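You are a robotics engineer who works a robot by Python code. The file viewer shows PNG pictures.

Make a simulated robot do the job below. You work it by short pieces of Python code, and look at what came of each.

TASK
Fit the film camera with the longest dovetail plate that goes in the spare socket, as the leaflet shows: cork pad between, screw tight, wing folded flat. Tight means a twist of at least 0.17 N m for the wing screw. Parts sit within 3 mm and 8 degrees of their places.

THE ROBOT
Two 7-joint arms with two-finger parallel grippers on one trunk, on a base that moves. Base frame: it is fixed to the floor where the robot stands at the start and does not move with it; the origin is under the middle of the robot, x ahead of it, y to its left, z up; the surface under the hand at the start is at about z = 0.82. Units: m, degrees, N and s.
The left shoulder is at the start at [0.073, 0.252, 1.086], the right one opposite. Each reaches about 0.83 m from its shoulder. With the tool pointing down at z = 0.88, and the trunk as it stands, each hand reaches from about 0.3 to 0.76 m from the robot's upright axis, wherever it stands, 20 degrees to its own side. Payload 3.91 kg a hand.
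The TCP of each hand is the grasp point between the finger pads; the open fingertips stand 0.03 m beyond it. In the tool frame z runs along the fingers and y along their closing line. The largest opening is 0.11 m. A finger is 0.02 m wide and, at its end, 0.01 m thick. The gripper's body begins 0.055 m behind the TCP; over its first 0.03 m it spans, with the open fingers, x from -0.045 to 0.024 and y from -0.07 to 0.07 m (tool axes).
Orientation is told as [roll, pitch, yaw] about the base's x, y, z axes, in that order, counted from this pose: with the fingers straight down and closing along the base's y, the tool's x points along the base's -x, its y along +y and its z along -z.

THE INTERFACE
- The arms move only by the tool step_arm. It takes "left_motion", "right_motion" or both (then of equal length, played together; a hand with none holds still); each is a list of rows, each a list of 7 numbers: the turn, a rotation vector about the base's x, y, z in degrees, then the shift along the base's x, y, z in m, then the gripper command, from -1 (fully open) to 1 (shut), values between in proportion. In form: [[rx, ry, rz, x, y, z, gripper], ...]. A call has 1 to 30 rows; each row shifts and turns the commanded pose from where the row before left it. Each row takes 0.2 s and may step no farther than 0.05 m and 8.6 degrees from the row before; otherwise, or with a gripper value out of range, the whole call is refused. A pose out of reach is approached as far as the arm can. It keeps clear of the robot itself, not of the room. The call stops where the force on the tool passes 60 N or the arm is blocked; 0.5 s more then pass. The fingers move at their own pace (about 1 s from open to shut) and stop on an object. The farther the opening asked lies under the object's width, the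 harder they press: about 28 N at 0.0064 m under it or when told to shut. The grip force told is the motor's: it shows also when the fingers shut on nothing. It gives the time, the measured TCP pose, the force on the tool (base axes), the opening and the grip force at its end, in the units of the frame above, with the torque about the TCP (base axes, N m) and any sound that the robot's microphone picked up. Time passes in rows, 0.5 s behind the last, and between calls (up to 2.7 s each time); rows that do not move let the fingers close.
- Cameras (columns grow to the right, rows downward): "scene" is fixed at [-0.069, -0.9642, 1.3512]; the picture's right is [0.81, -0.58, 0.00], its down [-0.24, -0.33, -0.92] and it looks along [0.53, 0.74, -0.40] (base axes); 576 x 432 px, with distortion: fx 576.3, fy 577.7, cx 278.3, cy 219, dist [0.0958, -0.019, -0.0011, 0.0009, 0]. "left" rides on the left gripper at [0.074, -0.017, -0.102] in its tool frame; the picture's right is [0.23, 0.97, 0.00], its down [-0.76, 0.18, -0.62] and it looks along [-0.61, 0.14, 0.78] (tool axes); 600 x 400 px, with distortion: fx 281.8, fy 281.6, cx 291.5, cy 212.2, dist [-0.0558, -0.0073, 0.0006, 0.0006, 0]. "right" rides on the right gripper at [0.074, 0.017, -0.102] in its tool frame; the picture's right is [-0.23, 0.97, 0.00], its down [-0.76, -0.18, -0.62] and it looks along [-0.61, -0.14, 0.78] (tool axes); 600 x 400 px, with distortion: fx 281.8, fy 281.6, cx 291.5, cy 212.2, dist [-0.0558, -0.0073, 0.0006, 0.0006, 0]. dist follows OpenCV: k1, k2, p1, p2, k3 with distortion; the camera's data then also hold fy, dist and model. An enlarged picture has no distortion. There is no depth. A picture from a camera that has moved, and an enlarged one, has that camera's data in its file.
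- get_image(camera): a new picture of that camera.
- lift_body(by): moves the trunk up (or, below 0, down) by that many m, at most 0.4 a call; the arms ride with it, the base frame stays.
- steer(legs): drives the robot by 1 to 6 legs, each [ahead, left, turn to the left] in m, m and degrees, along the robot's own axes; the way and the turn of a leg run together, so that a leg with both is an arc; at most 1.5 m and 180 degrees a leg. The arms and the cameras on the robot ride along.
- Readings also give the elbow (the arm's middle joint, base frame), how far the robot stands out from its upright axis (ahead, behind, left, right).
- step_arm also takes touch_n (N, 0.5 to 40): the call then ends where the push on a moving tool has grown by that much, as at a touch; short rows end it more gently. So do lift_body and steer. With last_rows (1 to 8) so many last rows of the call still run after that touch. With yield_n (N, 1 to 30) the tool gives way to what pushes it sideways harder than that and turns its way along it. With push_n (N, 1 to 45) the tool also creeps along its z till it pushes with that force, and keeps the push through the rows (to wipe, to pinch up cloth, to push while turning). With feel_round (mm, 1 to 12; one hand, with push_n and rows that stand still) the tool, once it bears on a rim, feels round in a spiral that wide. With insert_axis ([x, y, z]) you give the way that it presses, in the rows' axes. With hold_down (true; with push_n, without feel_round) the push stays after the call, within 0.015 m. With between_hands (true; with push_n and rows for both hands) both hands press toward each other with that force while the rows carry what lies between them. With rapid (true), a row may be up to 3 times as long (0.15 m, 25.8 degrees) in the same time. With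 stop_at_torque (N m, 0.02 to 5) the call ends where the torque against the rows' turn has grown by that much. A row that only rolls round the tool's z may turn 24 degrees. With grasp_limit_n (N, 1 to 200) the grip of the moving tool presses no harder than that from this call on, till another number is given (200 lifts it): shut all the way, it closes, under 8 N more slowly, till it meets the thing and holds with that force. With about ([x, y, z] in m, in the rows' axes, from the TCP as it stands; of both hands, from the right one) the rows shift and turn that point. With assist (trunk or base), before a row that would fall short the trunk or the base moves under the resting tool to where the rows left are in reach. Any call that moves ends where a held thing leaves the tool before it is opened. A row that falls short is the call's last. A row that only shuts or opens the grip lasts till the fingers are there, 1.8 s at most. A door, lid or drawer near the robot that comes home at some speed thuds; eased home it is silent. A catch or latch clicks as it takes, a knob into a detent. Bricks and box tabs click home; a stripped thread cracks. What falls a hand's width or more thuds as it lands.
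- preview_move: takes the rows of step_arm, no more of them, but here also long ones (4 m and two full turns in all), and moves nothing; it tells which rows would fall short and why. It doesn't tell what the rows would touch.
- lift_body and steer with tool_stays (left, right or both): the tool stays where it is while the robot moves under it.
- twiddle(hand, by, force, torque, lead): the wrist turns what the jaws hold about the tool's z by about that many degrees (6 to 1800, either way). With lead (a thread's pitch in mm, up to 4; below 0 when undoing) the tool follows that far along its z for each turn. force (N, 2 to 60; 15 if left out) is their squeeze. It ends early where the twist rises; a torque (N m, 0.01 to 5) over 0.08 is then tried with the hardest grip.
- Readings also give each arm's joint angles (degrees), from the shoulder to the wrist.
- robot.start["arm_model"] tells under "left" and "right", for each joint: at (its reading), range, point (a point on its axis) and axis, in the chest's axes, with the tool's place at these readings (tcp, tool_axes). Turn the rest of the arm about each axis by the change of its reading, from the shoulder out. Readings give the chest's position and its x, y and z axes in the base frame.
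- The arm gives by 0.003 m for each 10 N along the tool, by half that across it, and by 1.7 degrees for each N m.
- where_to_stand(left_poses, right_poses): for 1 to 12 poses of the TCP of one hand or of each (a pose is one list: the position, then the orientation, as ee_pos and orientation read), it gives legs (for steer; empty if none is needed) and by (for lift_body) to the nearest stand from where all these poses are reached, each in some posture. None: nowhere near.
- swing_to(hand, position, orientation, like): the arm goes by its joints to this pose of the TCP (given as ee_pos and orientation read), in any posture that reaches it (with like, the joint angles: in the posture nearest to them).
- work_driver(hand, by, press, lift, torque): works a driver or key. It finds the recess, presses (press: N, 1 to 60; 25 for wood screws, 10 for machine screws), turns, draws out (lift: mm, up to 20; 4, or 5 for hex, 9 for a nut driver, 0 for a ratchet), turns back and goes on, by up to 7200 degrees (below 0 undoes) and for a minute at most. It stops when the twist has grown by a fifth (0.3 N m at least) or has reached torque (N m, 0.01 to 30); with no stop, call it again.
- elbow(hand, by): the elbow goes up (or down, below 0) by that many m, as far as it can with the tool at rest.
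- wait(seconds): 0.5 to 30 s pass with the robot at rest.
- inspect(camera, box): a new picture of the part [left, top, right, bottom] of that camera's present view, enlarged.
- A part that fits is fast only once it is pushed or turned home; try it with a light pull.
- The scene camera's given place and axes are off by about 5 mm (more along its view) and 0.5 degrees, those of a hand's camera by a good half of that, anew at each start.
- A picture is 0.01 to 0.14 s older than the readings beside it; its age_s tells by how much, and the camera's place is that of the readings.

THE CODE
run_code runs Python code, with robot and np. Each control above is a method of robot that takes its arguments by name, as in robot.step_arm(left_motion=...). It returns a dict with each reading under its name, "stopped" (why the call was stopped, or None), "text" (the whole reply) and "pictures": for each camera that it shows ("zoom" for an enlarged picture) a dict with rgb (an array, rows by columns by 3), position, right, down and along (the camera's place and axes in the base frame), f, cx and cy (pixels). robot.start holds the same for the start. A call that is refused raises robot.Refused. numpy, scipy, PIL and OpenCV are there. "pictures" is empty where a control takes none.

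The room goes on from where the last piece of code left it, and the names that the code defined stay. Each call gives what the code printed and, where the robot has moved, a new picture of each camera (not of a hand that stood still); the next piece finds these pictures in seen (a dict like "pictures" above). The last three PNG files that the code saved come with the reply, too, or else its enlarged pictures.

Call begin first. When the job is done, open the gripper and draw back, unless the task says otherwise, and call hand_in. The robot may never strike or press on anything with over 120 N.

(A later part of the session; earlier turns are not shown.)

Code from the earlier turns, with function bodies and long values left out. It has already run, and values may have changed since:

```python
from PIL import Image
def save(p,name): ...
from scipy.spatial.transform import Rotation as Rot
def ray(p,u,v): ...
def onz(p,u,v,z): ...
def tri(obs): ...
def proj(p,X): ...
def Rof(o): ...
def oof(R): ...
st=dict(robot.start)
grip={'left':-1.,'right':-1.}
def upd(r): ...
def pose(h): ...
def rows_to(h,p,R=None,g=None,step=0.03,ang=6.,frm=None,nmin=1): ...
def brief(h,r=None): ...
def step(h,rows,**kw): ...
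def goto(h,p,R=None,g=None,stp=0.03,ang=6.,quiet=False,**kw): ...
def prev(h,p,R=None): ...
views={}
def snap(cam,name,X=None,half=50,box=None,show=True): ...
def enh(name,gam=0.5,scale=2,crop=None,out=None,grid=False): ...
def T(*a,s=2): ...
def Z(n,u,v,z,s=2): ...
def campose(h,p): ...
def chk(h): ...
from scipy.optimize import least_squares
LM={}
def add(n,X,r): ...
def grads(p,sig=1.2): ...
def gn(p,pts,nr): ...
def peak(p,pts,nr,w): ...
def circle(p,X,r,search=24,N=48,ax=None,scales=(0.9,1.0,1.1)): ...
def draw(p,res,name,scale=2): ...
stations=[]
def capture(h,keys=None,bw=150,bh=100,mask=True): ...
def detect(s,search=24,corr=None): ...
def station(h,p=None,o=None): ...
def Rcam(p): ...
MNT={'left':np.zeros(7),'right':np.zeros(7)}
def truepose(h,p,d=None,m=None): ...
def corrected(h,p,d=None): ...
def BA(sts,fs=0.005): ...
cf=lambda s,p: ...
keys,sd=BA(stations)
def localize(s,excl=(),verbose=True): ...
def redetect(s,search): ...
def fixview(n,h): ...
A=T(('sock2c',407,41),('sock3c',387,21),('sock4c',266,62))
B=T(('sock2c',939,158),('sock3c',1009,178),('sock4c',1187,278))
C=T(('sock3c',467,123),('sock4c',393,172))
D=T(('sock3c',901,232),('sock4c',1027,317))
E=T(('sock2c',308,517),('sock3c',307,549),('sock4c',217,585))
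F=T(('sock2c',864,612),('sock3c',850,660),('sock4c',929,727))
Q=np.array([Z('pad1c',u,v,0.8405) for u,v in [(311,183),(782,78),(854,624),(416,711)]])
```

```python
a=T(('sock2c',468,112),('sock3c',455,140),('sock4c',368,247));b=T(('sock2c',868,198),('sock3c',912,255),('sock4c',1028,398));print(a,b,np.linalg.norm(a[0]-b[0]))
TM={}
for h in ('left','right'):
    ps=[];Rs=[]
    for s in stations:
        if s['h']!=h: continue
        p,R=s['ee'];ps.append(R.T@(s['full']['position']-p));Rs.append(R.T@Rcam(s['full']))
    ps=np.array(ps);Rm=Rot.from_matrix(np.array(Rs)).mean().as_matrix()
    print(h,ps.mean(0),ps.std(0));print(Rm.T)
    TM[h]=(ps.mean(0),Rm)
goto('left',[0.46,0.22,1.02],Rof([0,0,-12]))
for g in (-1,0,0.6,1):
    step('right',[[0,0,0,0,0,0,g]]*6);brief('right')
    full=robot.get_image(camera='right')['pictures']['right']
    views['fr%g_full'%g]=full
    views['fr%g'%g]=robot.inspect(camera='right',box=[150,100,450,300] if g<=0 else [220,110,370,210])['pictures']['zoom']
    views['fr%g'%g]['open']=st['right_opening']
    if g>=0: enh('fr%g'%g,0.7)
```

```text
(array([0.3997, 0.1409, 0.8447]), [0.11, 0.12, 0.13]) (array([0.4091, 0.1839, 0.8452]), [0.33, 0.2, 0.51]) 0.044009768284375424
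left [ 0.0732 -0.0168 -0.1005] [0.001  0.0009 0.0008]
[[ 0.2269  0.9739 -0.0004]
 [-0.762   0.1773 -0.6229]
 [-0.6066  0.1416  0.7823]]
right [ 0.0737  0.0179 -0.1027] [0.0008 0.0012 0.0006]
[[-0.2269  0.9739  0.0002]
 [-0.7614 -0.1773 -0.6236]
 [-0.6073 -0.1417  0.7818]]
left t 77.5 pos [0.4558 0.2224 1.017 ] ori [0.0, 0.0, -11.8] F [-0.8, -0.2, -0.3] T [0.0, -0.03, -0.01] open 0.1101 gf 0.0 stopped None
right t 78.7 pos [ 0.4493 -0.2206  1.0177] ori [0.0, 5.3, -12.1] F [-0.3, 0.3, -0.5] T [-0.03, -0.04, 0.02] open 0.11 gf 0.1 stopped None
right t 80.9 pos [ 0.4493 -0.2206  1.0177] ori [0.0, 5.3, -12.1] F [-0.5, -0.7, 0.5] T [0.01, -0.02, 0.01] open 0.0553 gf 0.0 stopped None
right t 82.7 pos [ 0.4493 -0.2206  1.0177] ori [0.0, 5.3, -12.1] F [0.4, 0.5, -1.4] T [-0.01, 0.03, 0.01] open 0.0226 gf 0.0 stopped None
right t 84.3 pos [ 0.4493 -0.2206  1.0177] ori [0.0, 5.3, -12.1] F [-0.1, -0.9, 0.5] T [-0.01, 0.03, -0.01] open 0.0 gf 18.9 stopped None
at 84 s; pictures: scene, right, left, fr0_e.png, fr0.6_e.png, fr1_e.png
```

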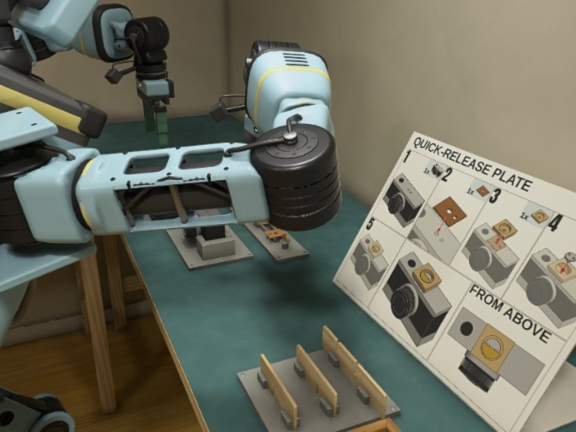

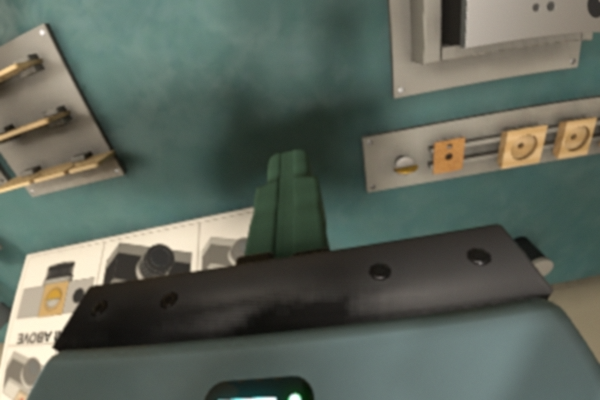

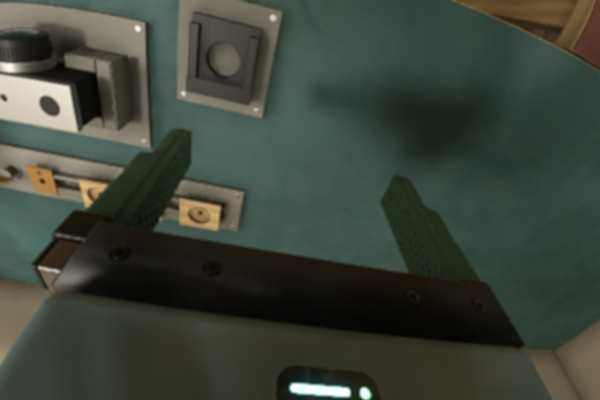

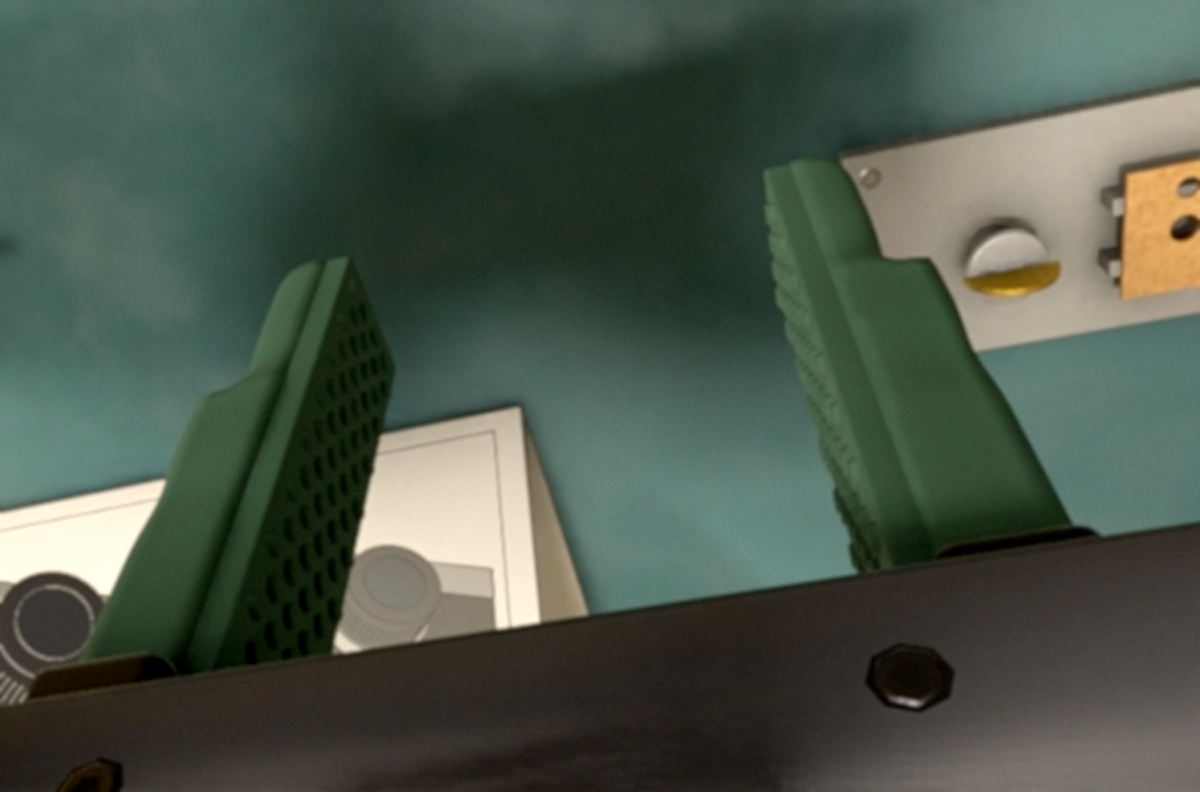

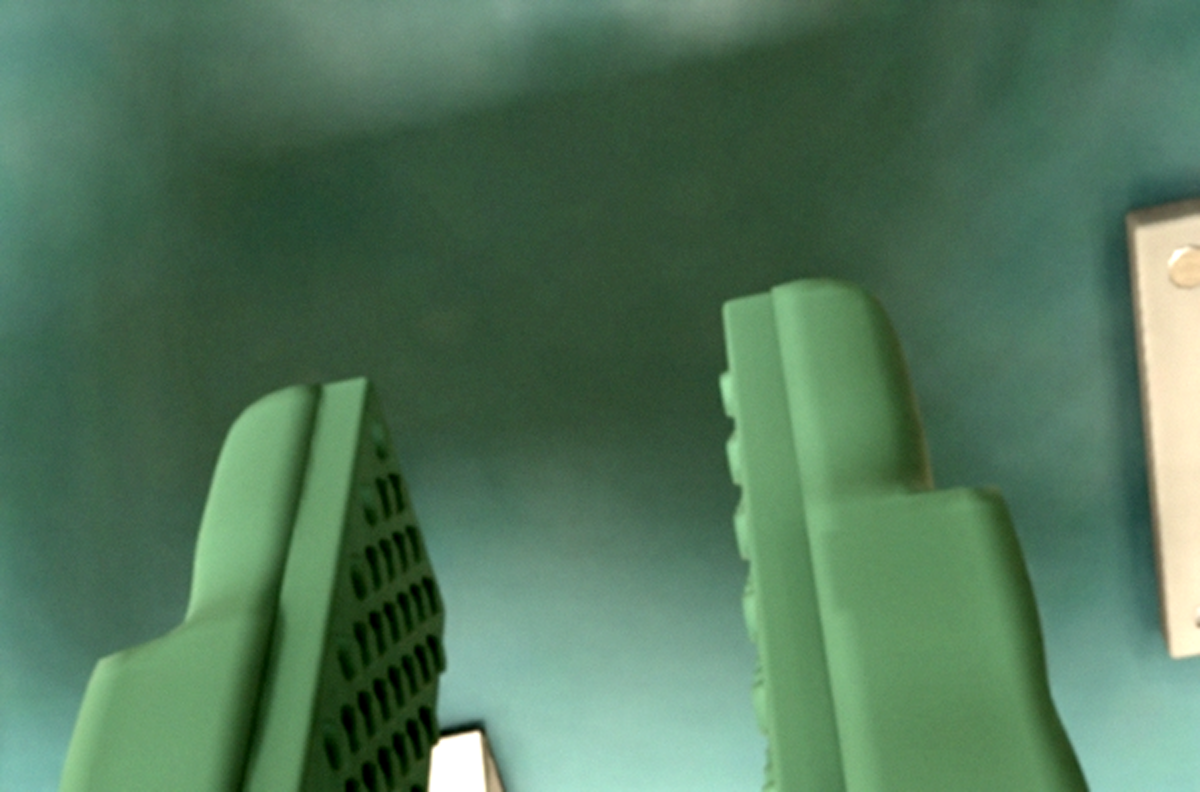

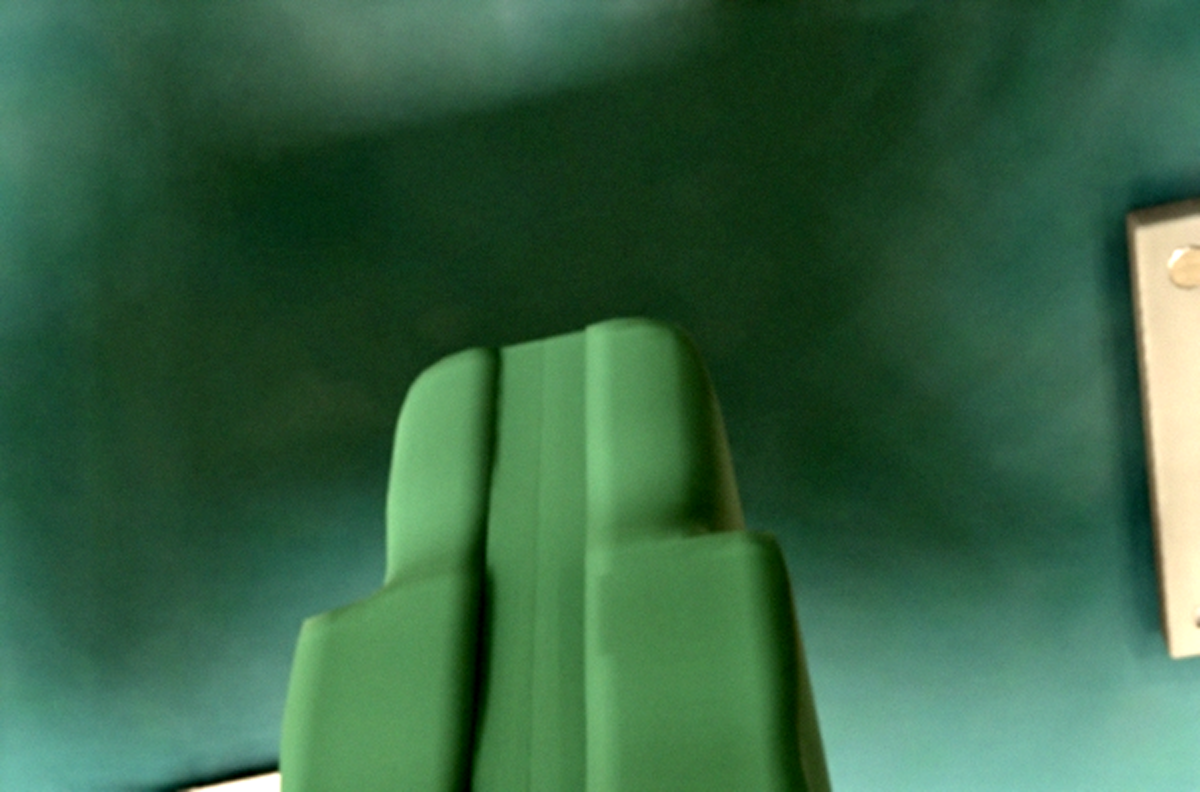

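```python
def mount(h):
    c0,R0_=TM[h];m=MNT[h]
    return c0+R0_@m[:3],R0_@Rot.from_rotvec(m[3:6]).as_matrix()
def intool(h,p):
    c,R=mount(h);q={k:v for k,v in p.items() if k!='g'}
    q.update(position=c,right=R[:,0],down=R[:,1],along=R[:,2],f=p['f']*(1+MNT[h][6]));return q
def toolpose(s):
    c,R=truepose(s['h'],s['full'],s['d']);cm,Rm=mount(s['h']);Rt=R@Rm.T
    return c-Rt@cm,Rt
def tri_off(obs):
    A=np.zeros((3,3));b=np.zeros(3);L=[]
    for p,u,v,off in obs:
        o,d=ray(p,(u+.5)/2-.5,(v+.5)/2-.5);o=o-np.array(off);M=np.eye(3)-np.outer(d,d);A+=M;b+=M@o;L.append((o,M))
    X=np.linalg.solve(A,b);return X,[round(float(np.linalg.norm(M@(X-o))*1000),2) for o,M in L]
f0,f6,f1=[intool('right',views[n]) for n in ('fr0','fr0.6','fr1')]
print(tri_off([(f0,348,257,[0,-0.0553/2,0]),(f0,764,171,[0,0.0553/2,0]),(f6,367,377,[0,-0.0113,0]),(f6,723,303,[0,0.0113,0]),(f1,542,339,[0,0,0])]))
for sg,uv in ((-1,(395,368)),):
    o,d=ray(f0,(uv[0]+.5)/2-.5,(uv[1]+.5)/2-.5);print(o+d*(0.03-o[2])/d[2])
print(mount('right'),mount('left'))
step('right',[[0,0,0,0,0,0,-1]]*6)
for g in (0,0.6):
    step('left',[[0,0,0,0,0,0,g]]*6);brief('left')
    views['fl%g'%g]=robot.inspect(camera='left',box=[150,100,450,300] if g<=0 else [220,110,370,210])['pictures']['zoom']
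    enh('fl%g'%g,0.7)
step('left',[[0,0,0,0,0,0,-1]]*6)
enh('fr-1',0.7)
```

```text
(array([0.0123, 0.0012, 0.0236]), [0.07, 0.21, 0.26, 0.37, 0.1])
[-0.01   -0.0282  0.03  ]
(array([ 0.0738,  0.018 , -0.1041]), array([[-0.224 , -0.7629, -0.6064],
       [ 0.9746, -0.1719, -0.1438],
       [ 0.0055, -0.6232,  0.7821]])) (array([ 0.0752, -0.0188, -0.1065]), array([[ 0.2306, -0.7614, -0.6059],
       [ 0.973 ,  0.1815,  0.1424],
       [ 0.0016, -0.6224,  0.7827]]))
left t 88.3 pos [0.4558 0.2222 1.017 ] ori [0.0, -0.1, -11.9] F [-0.8, 0.1, -0.6] T [-0.01, 0.0, -0.05] open 0.0549 gf 0.0 stopped None
left t 90.1 pos [0.4558 0.2222 1.017 ] ori [0.0, -0.1, -11.9] F [0.7, -0.1, -0.5] T [-0.01, 0.0, 0.01] open 0.0218 gf 0.2 stopped None
at 92 s; pictures: scene, right, fl0_e.png, fl0.6_e.png, fr-1_e.png
```

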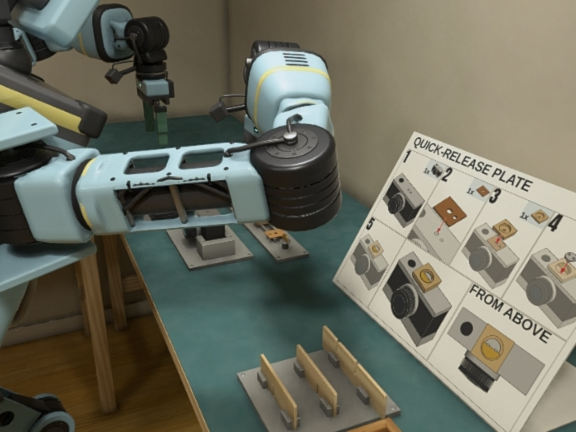

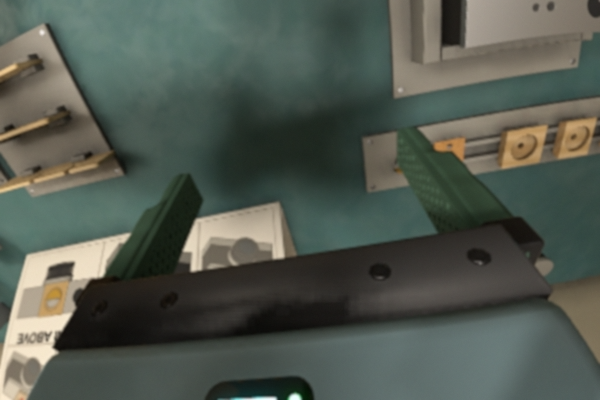

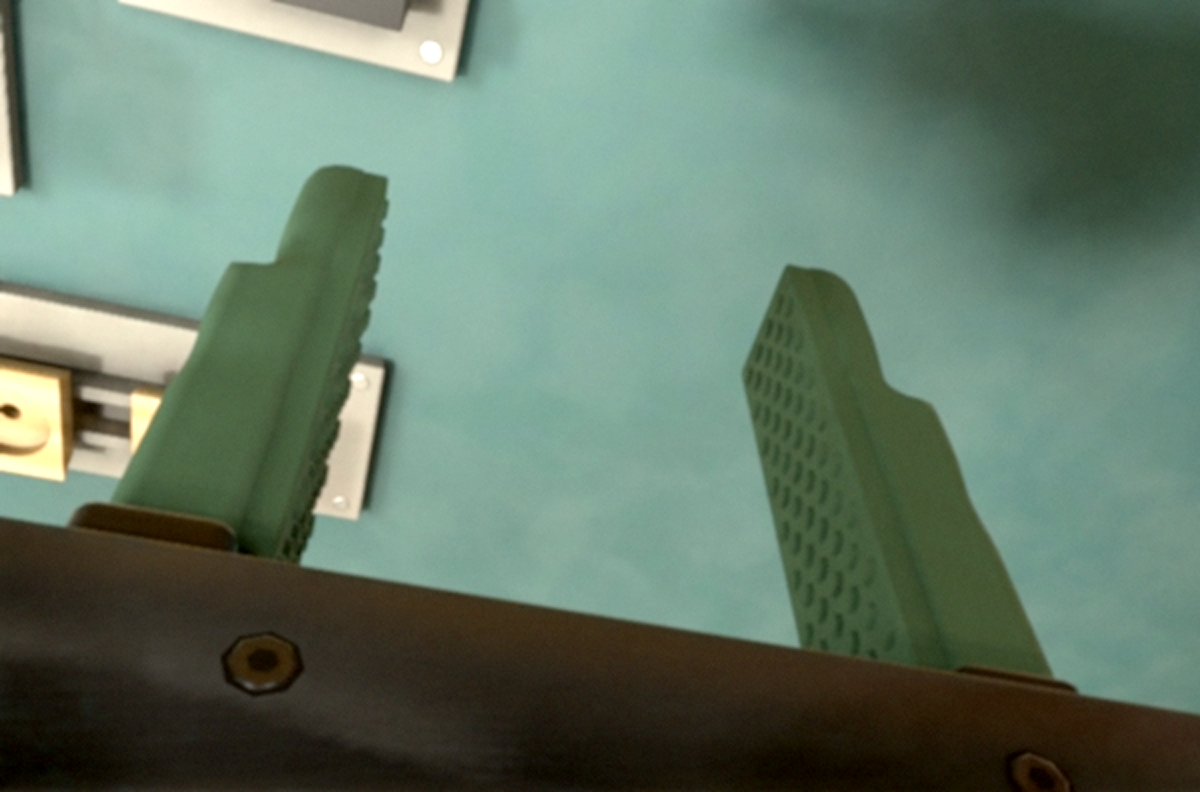

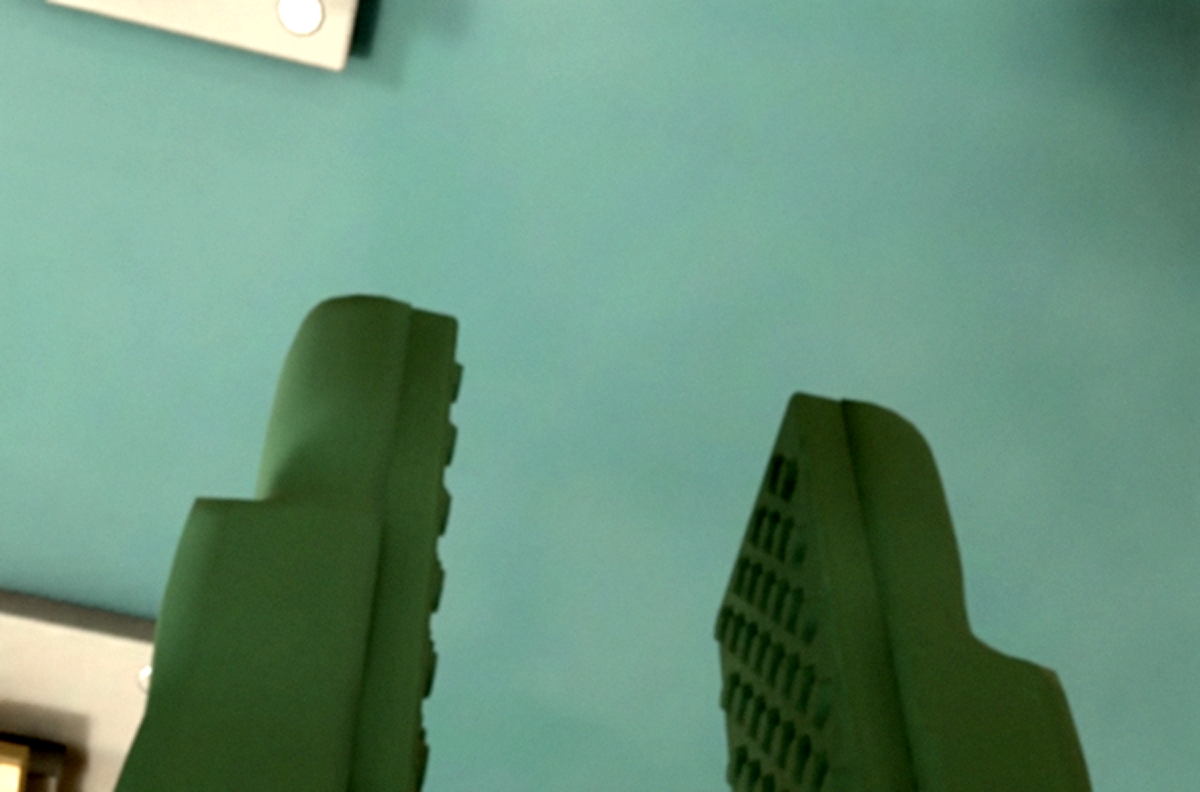

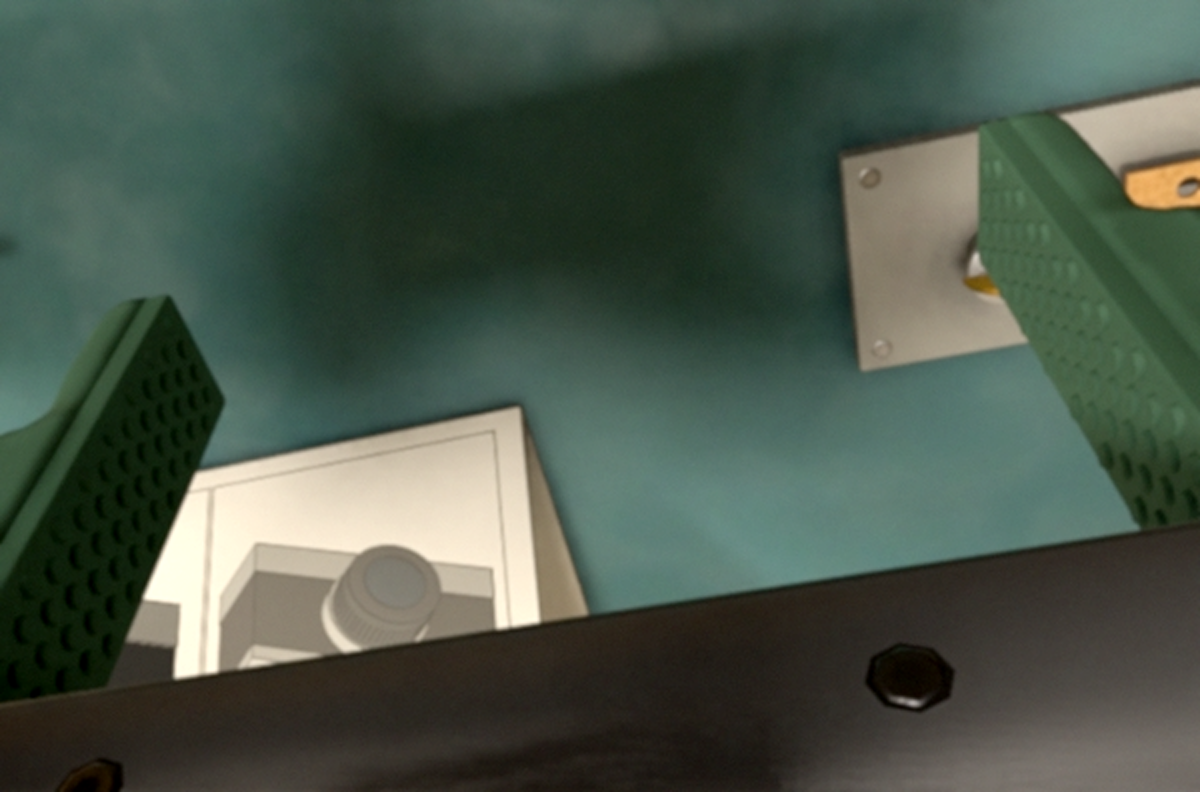

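```python
def fitf(obs):
    def res(x):
        out=[]
        for p,u,v,sy,op,sx in obs:
            X=np.array([x[0]+sx*x[3],x[1]+sy*(op/2+x[4]),x[2]])
            out.append(proj(p,X)[0]-np.array([(u+.5)/2-.5,(v+.5)/2-.5]))
        return np.concatenate(out)
    s=least_squares(res,[0,0,0.03,0.01,0],x_scale=1e-3);print(s.x*1000,np.round(s.fun,1))
fm=intool('right',views['fr-1'])
fitf([(f0,348,257,-1,.0553,1),(f0,764,171,1,.0553,1),(f0,395,368,-1,.0553,-1),(f6,367,377,-1,.0226,1),(f6,723,303,1,.0226,1),(f6,445,612,-1,.0226,-1),(f1,542,339,1,0,1),
      (fm,168,295,-1,.11,1),(fm,226,403,-1,.11,-1),(fm,980,126,1,.11,1),(fm,979,250,1,.11,-1)])
g0,g6=[intool('left',views[n]) for n in ('fl0','fl0.6')]
fitf([(g0,387,178,-1,.0549,1),(g0,787,264,1,.0549,1),(g0,742,377,1,.0549,-1),(g6,458,319,-1,.0218,1),(g6,793,391,1,.0218,1),(g6,715,630,1,.0218,-1)])
```

```text
[ 0.966   0.62   27.5662  9.4789  0.4367] [ 1.1 -0.3 -1.  -0.2 -0.2  0.2  1.2 -0.4 -2.4  0.3 -0.6 -0.8  3.1  0.  -1.2 -0.1 -2.  -0.8  0.1 -0.4  0.1  3.2]
[-0.3305  0.3273 28.2864  9.9695  0.7463] [-0.  -0.3  0.3  0.3 -0.6  0.6  0.1 -0.1  0.3  0.3 -0.2 -0.5]
at 92 s; pictures: none, as the robot has not moved
```

```python
MASK={'left':np.array([(85,222),(30,270),(0,365),(0,400),(600,400),(553,400),(523,345),(487,282)],np.float32),
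      'right':np.array([(90,281),(500,222),(545,240),(600,365),(600,400),(28,400),(55,347)],np.float32)}
moved=set()
def locate(h,keys=None,verbose=True,search=14):
    ks=[k for k in LM if k not in moved and (keys is None or k in keys)]
    s=capture(h,ks);s['d']=np.zeros(6);redetect(s,search);localize(s,verbose=verbose)
    p,R=toolpose(s)
    if verbose: print('tool by landmarks',p,oof(R),'reading',pose(h)[0],st[h+'_orientation'])
    s['tool']=(p,R);return s
def rel(h,dp,rv=(0,0,0),n=None,settle=2,g=None,**kw):
    g=grip[h] if g is None else g
    dp=np.array(dp,float);rv=np.array(rv,float)
    if n is None: n=int(max(1,np.ceil(np.linalg.norm(dp)/0.01),np.ceil(np.linalg.norm(rv)/5)))
    return step(h,[[*map(float,rv/n),*map(float,dp/n),float(g)]]*n+[[0,0,0,0,0,0,float(g)]]*settle,**kw)
def servo(h,p,R,keys=None,tol=0.00025,it=4):
    for i in range(it):
        s=locate(h,keys,verbose=(i==0));q,Q=s['tool']
        dp=np.array(p)-q;rv=Rot.from_matrix(R@Q.T).as_rotvec(degrees=True)
        print('err mm',dp*1000,'deg',rv,len(s['obs']))
        if np.linalg.norm(dp)<tol and np.linalg.norm(rv)<0.3: break
        if i<it-1: rel(h,dp,rv)
    return s
def gcmd(w): return 1-2*w/0.11
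def blank(): Image.new('RGB',(8,8)).save('blank.png')
Rp=Rof([0,0,-102.2]);padc=np.array([0.5641,-0.0887,0.8405])
goto('right',[0.55,-0.10,0.97],Rp,g=gcmd(0.055))
goto('right',padc+[0,0,0.06],Rp)
s=servo('right',padc+[0,0,0.045],Rp)
snap('right','pp',padc,half=60,show=False);enh('pp',0.8)
```

```text
right t 96.0 pos [ 0.5496 -0.1012  0.9701] ori [-0.1, -0.2, -102.3] F [-0.6, 0.1, -0.3] T [0.01, 0.01, 0.0] open 0.0552 gf 0.1 stopped None
right t 96.9 pos [ 0.5632 -0.0885  0.902 ] ori [0.2, 0.2, -102.2] F [0.7, -0.4, 1.0] T [0.0, 0.05, 0.02] open 0.0552 gf 0.0 stopped None
loc d [-0.6126  0.0644  0.5501 -0.0909  1.1304  0.3015] {'pH': 2.6, 'ph': 0.1, 't1': 1.9, 't2': 0.4}
tool by landmarks [ 0.5631 -0.0875  0.9019] [   0.1054    0.0736 -102.1366] reading [ 0.5632 -0.0885  0.902 ] [0.2, 0.2, -102.2]
err mm [  0.9563  -1.2498 -16.3772] deg [-0.0498  0.1185 -0.0633] 4
err mm [ 0.5455 -0.6056 -0.253 ] deg [-0.2413  0.1799  0.0084] 4
err mm [-0.2581  0.0307  1.1185] deg [ 0.2434 -0.0926 -0.0645] 4
err mm [-0.3945  0.1596  0.3575] deg [ 0.2454 -0.1789 -0.0253] 4
at 99 s; pictures: scene, right, pp_e.png
```

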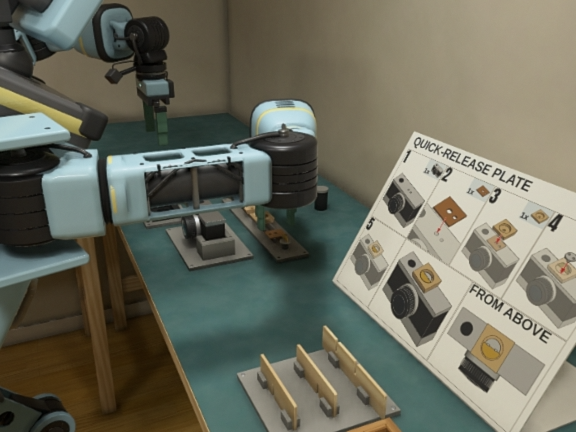

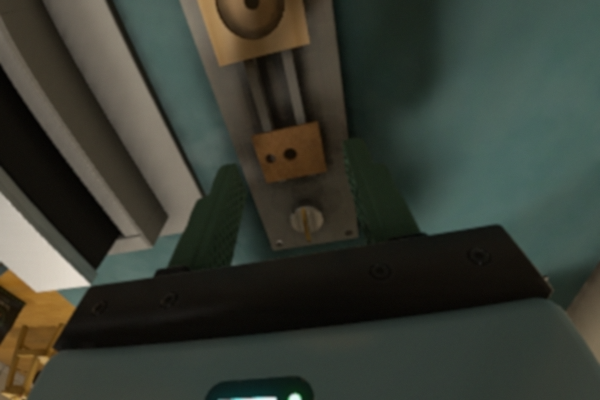

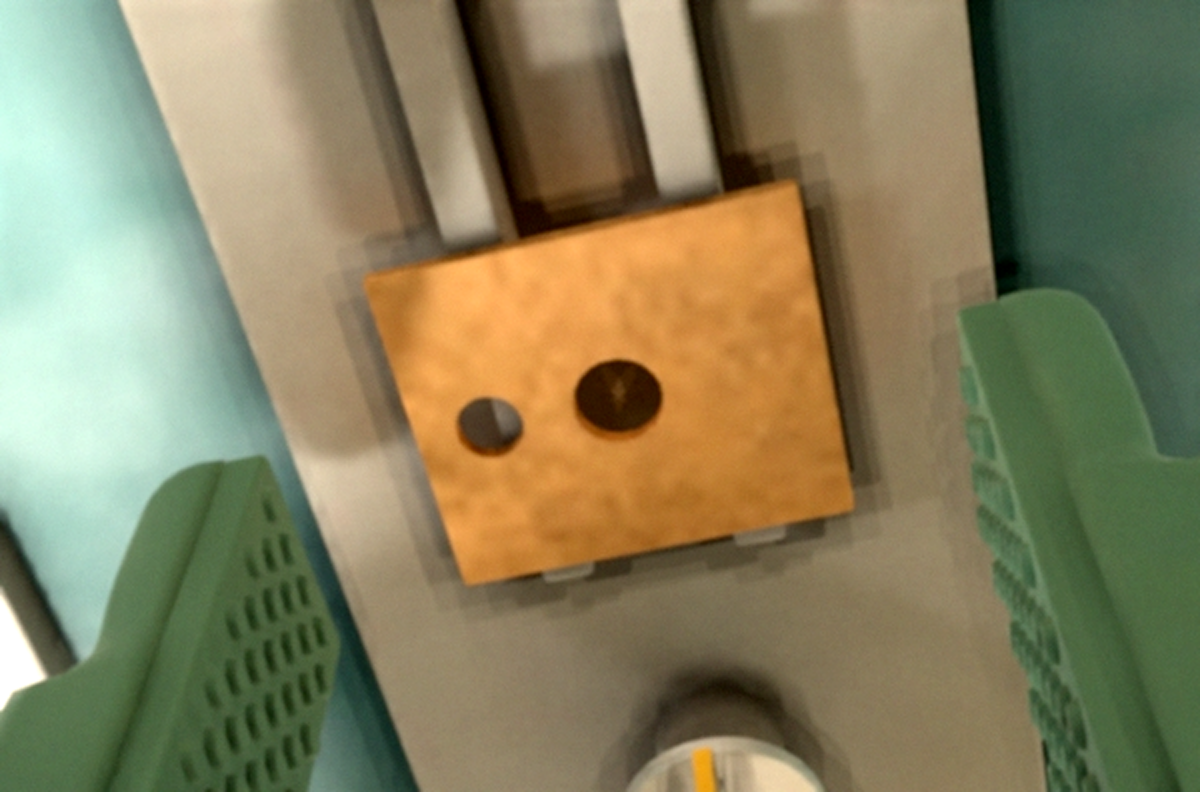

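```python
def vert(n,top,bot,ztop):
    X=Z(n,*top,ztop);o,d=ray(views[n],(bot[0]+.5)/2-.5,(bot[1]+.5)/2-.5)
    t=((X-o)[:2]@d[:2])/(d[:2]@d[:2]);return (o+t*d)[2]
print('pad bottom',vert('pad2c',(899,80),(890,61),0.8405))
print('rail top',T(('pad1c',306,360),('pad2c',262,387)),T(('pad1c',360,619),('pad2c',298,623)))
rel('right',[0,0,0],g=gcmd(0.047),settle=3)
rel('right',[-0.0003,0.0001,-0.018])
brief('right')
r=step('right',[[0,0,0,0,0,-0.001,grip['right']]]*14,touch_n=2.0);brief('right');print(r['text'][:300])
upd(robot.wait(seconds=1));print(st['right_mean force'])
s=locate('right')
snap('right','pp',padc,half=60,show=False);enh('pp',0.8)
```

```text
pad bottom 0.8388308734877115
rail top (array([ 0.5532, -0.1053,  0.8388]), [0.1, 0.1]) (array([ 0.5719, -0.1094,  0.8385]), [0.02, 0.02])
right t 101.5 pos [ 0.5646 -0.0892  0.8666] ori [-0.1, -0.3, -102.1] F [0.0, 0.2, -0.5] T [0.01, -0.04, -0.02] open 0.0472 gf 0.1 stopped None
STOPPED stopped in row 11 (right hand): the force on the tool changed by as much as was asked; the commanded pose now lies on the row's line, as far along as the tool got
right t 104.3 pos [ 0.5645 -0.0894  0.8579] ori [0.0, -0.2, -102.2] F [0.5, -0.7, 0.1] T [-0.02, 0.03, 0.0] open 0.0472 gf 0.1 stopped stopped in row 11 (right hand): the force on the tool changed by as much as was asked; the commanded pose now lies on the row's line, as far along as the tool got
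time: 104.3
left_ee_pos: [0.4557, 0.2222, 1.017]
left_orientation: [0.0, -0.1, -11.9]
left_force: [-0.7, 0.2, 0.2]
left_ft_torque: [0.02, 0.06, -0.01]
left_opening: 0.11
left_grasp_force: 0.1
left_joint angles: [147.3, 48.7, -101.1, 113.2, -70.6, 91.6, -128.7]
left_elbow: [0.293, 0.483, 1.1914]
righ
[-0.06, -0.07, -0.01]
loc d [-0.2039  1.0426 -0.8527  1.1128 -0.2173 -0.5276] {'pH': 0.3, 'ph': 0.4}
tool by landmarks [ 0.564  -0.0892  0.8579] [   0.0049   -0.1536 -102.1312] reading [ 0.5646 -0.0894  0.8579] [0.0, -0.2, -102.2]
at 105 s; pictures: scene, right, pp_e.png
```

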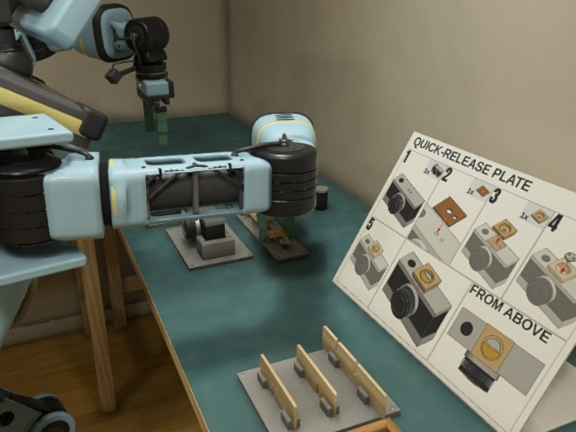

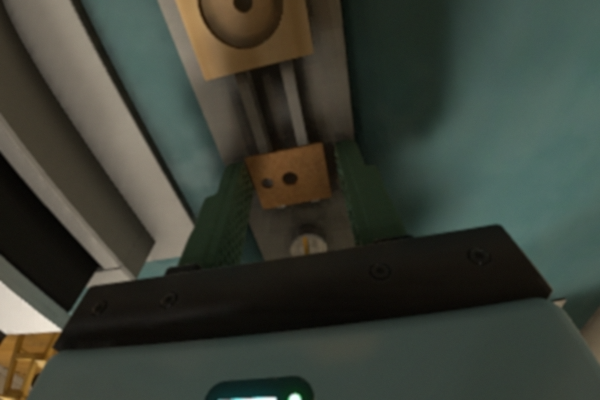

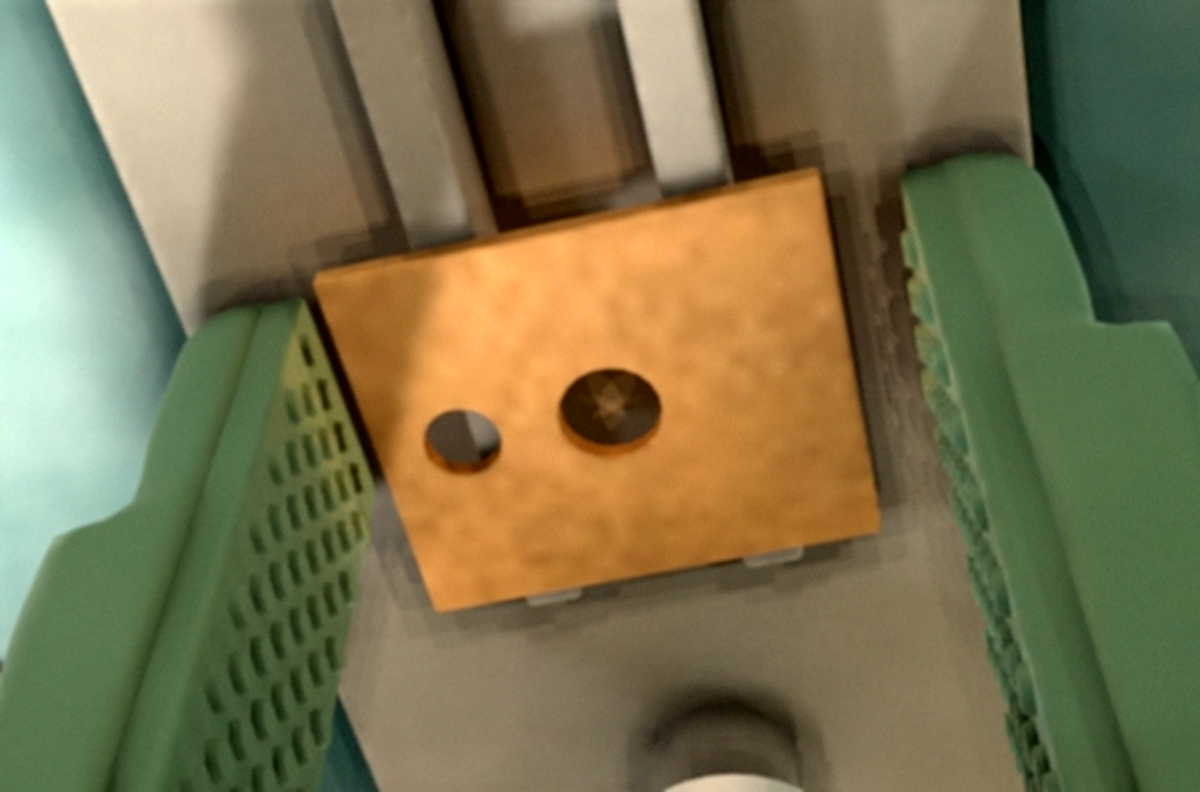

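```python
def mf(h): 
    upd(robot.wait(seconds=0.8));return np.array(st[h+'_mean force'])
for i in range(4):
    rel('right',[0,0,-0.0003],settle=1);f=mf('right');print(i,f,st['right_ee_pos'])
    if abs(f[2])>1.5: break
s=locate('right')
```

```text
0 [-0.01 -0.06 -0.05] [0.5646, -0.0894, 0.8579]
1 [-0.14 -0.19  0.34] [0.5646, -0.0894, 0.8579]
2 [ 0.27 -0.27  2.65] [0.5646, -0.0894, 0.8578]
loc d [-0.2547  1.0065 -0.8475  1.0777 -0.2058 -0.5803] {'pH': 0.4, 'ph': 0.4}
tool by landmarks [ 0.564  -0.0892  0.8579] [   0.0416   -0.1096 -102.1393] reading [ 0.5646 -0.0894  0.8578] [0.1, -0.1, -102.3]
at 109 s; pictures: scene, 302_zoom.png, 303_zoom.png
```

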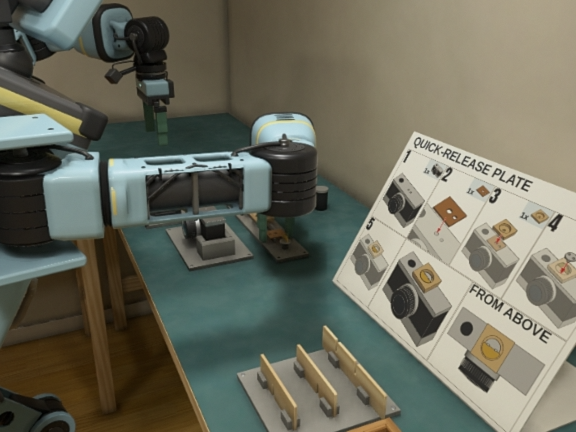

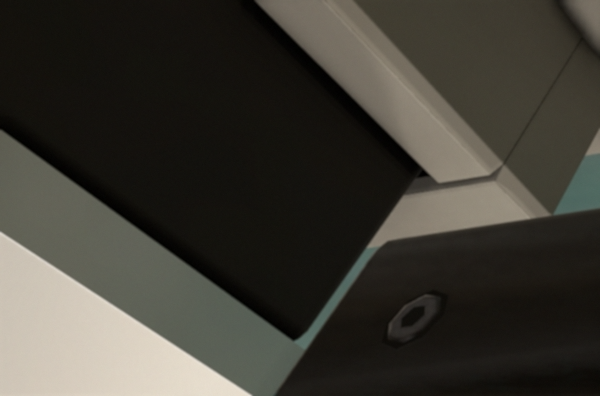

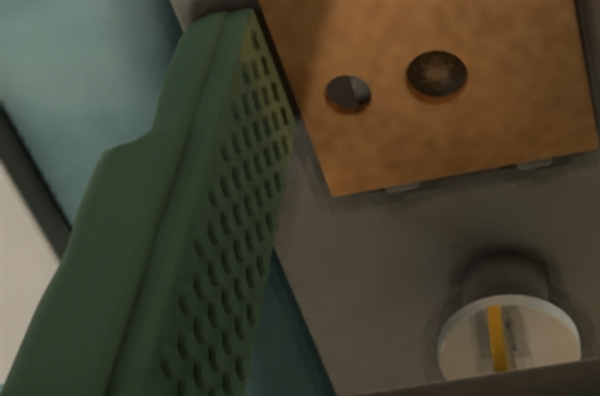

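```python
rel('right',[0,0.0003,0.0099])
s=servo('right',[0.5641,-0.0887,0.8673],Rp,keys=['pH','ph','t1','t2','Ah'],it=3)
r=step('right',[[0,0,0,0,0,0,1.0]]*8,grasp_limit_n=6);brief('right')
print(mf('right'))
snap('right','pp',padc,half=50,show=False);enh('pp',0.8)
```

```text
loc d [-0.5246 -0.1724  0.1303 -0.2141  0.3721 -0.3123] {'pH': 3.8, 'ph': 0.1}
tool by landmarks [ 0.5632 -0.0897  0.8681] [  -0.0463   -0.2011 -102.1731] reading [ 0.5642 -0.0908  0.8675] [-0.1, -0.2, -102.1]
err mm [ 0.8805  0.99   -0.7582] deg [ 0.1868 -0.0877 -0.0268] 2
err mm [0.2536 0.2656 0.2794] deg [-0.2405  0.2475 -0.0649] 1
err mm [-0.2642 -0.5428 -0.3021] deg [ 0.2156 -0.1122 -0.0766] 2
right t 113.8 pos [ 0.5648 -0.0888  0.8663] ori [0.0, -0.2, -102.2] F [-0.9, 0.2, 0.5] T [0.01, 0.04, 0.02] open 0.0375 gf 7.7 stopped None
[-0.05  0.08 -0.13]
at 115 s; pictures: scene, right, pp_e.png
```

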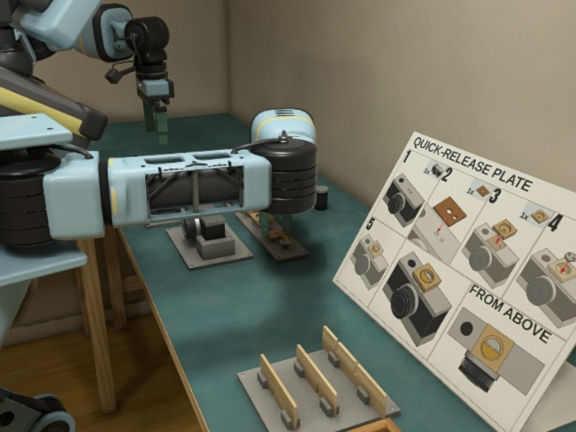

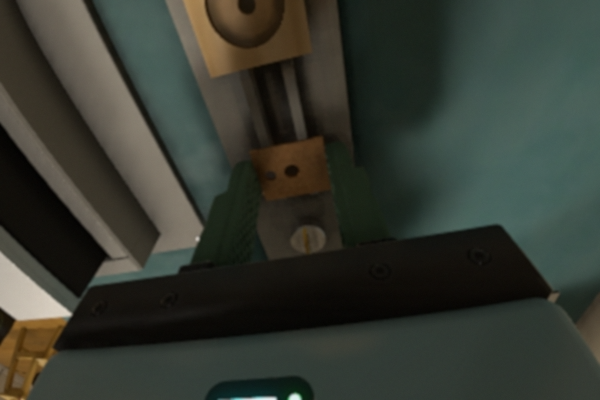

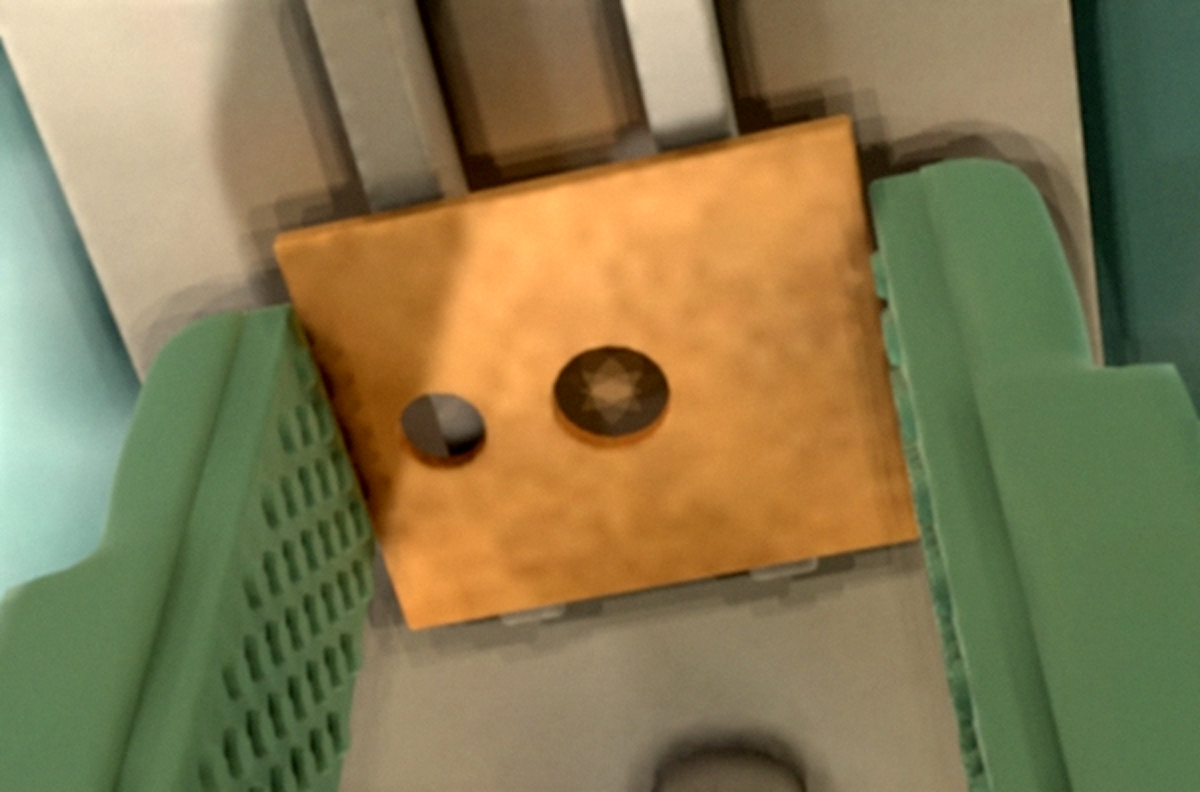

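```python
moved|={'pH','ph'}
rel('right',[0,0,0.006],n=3,settle=0);rel('right',[0,0,0.03]);brief('right')
views['held']=robot.inspect(camera='right',box=[235,128,355,208])['pictures']['zoom'];enh('held',0.8)
```

```text
right t 116.6 pos [ 0.5659 -0.0902  0.9022] ori [0.0, -0.2, -102.2] F [0.5, 0.6, -0.1] T [0.01, 0.01, 0.01] open 0.0375 gf 7.5 stopped None
at 117 s; pictures: scene, right, held_e.png
```

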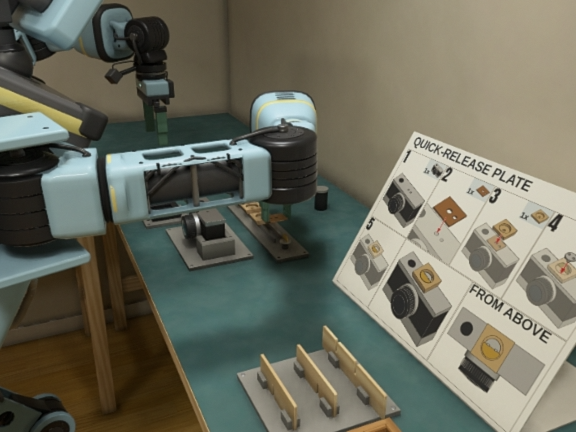

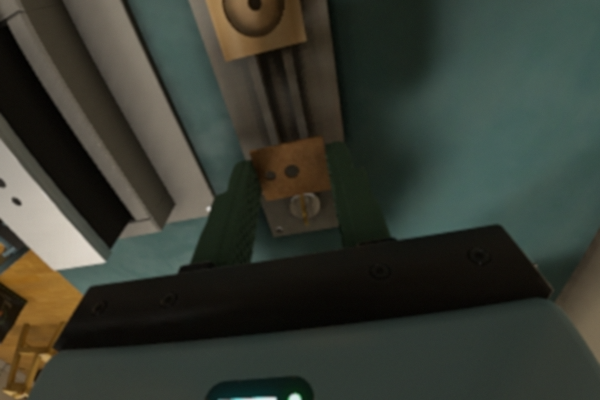

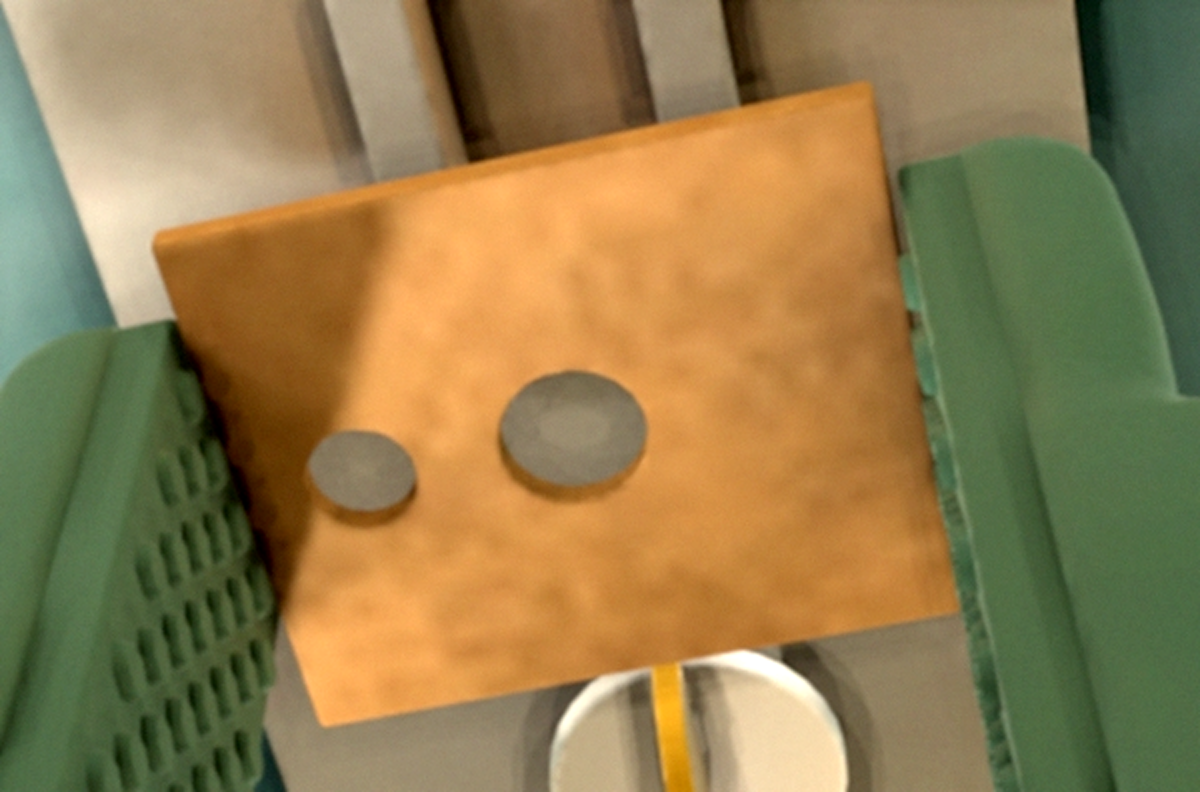

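```python
def pnp(p,pts,uv,c0,R0_,sr=0.05,sp=0.01):
    pts=np.array(pts,float);uv=(np.array(uv,float)+.5)/2-.5
    def res(x): return np.r_[(proj(p,c0+x[:3]+pts@(Rot.from_rotvec(x[3:]).as_matrix()@R0_).T)-uv).ravel()/0.7,x[:3]/sp,x[3:]/sr]
    s=least_squares(res,np.zeros(6),x_scale=1e-3);x=s.x
    print('pnp',(c0+x[:3])*1000,np.degrees(x[3:]),np.round(s.fun[:-6]*0.7,1),'sd',np.sqrt(np.diag(np.linalg.inv(s.jac.T@s.jac)))*1000)
    return c0+x[:3],Rot.from_rotvec(x[3:]).as_matrix()@R0_
Ro=np.array([[0,1,0],[1,0,0],[0,0,-1.]]).T  # columns: u,v,w in tool axes
a,b=0.0189,0.01585
padT=pnp(intool('right',views['held']),[(-a,b,0),(-a,b,-.0016),(a,b,0),(a,b,-.0016),(-a,-b,0),(0,0,0),(-0.0119,0,0)],[(153,247),(157,231),(874,98),(868,81),(321,727),(574,436),(362,478)],np.array([0,0,0.027]),Ro)
print(padT)
Hc=LM['H']['X'].copy();YAW=-12.45
Ucam=Rot.from_euler('z',YAW+90,degrees=True).as_matrix()   # columns: u along the camera, v toward the lens, w up
print(Ucam)
goto('right',[0.55,-0.09,0.975],Rp,stp=0.02)
goto('right',[Hc[0],Hc[1],0.975],Rof([0,0,YAW]),stp=0.015,ang=5)
```

```text
pnp [-1.1707  0.5206 27.2965] [-0.0734 -0.1998  0.1617] [-0.1 -0.4 -0.2  0.7 -0.8 -1.1  0.9  0.9 -0.4 -0.3 -0.1  0.4  0.7 -0.2] sd [0.1385 0.0516 0.2789 8.5173 5.9027 3.0797]
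(array([-0.0012,  0.0005,  0.0273]), array([[-0.0028,  1.    ,  0.0035],
       [ 1.    ,  0.0028, -0.0013],
       [-0.0013,  0.0035, -1.    ]]))
[[ 0.2156 -0.9765  0.    ]
 [ 0.9765  0.2156  0.    ]
 [ 0.      0.      1.    ]]
right t 117.9 pos [ 0.548  -0.0869  0.9753] ori [-0.4, 0.0, -102.1] F [0.7, -0.5, -0.2] T [0.01, 0.02, -0.02] open 0.0375 gf 7.1 stopped None
right t 121.9 pos [ 0.4441 -0.022   0.975 ] ori [0.2, 0.1, -12.5] F [0.8, -0.3, 0.1] T [0.0, 0.01, -0.02] open 0.0375 gf 7.9 stopped None
at 122 s; pictures: scene, right
```

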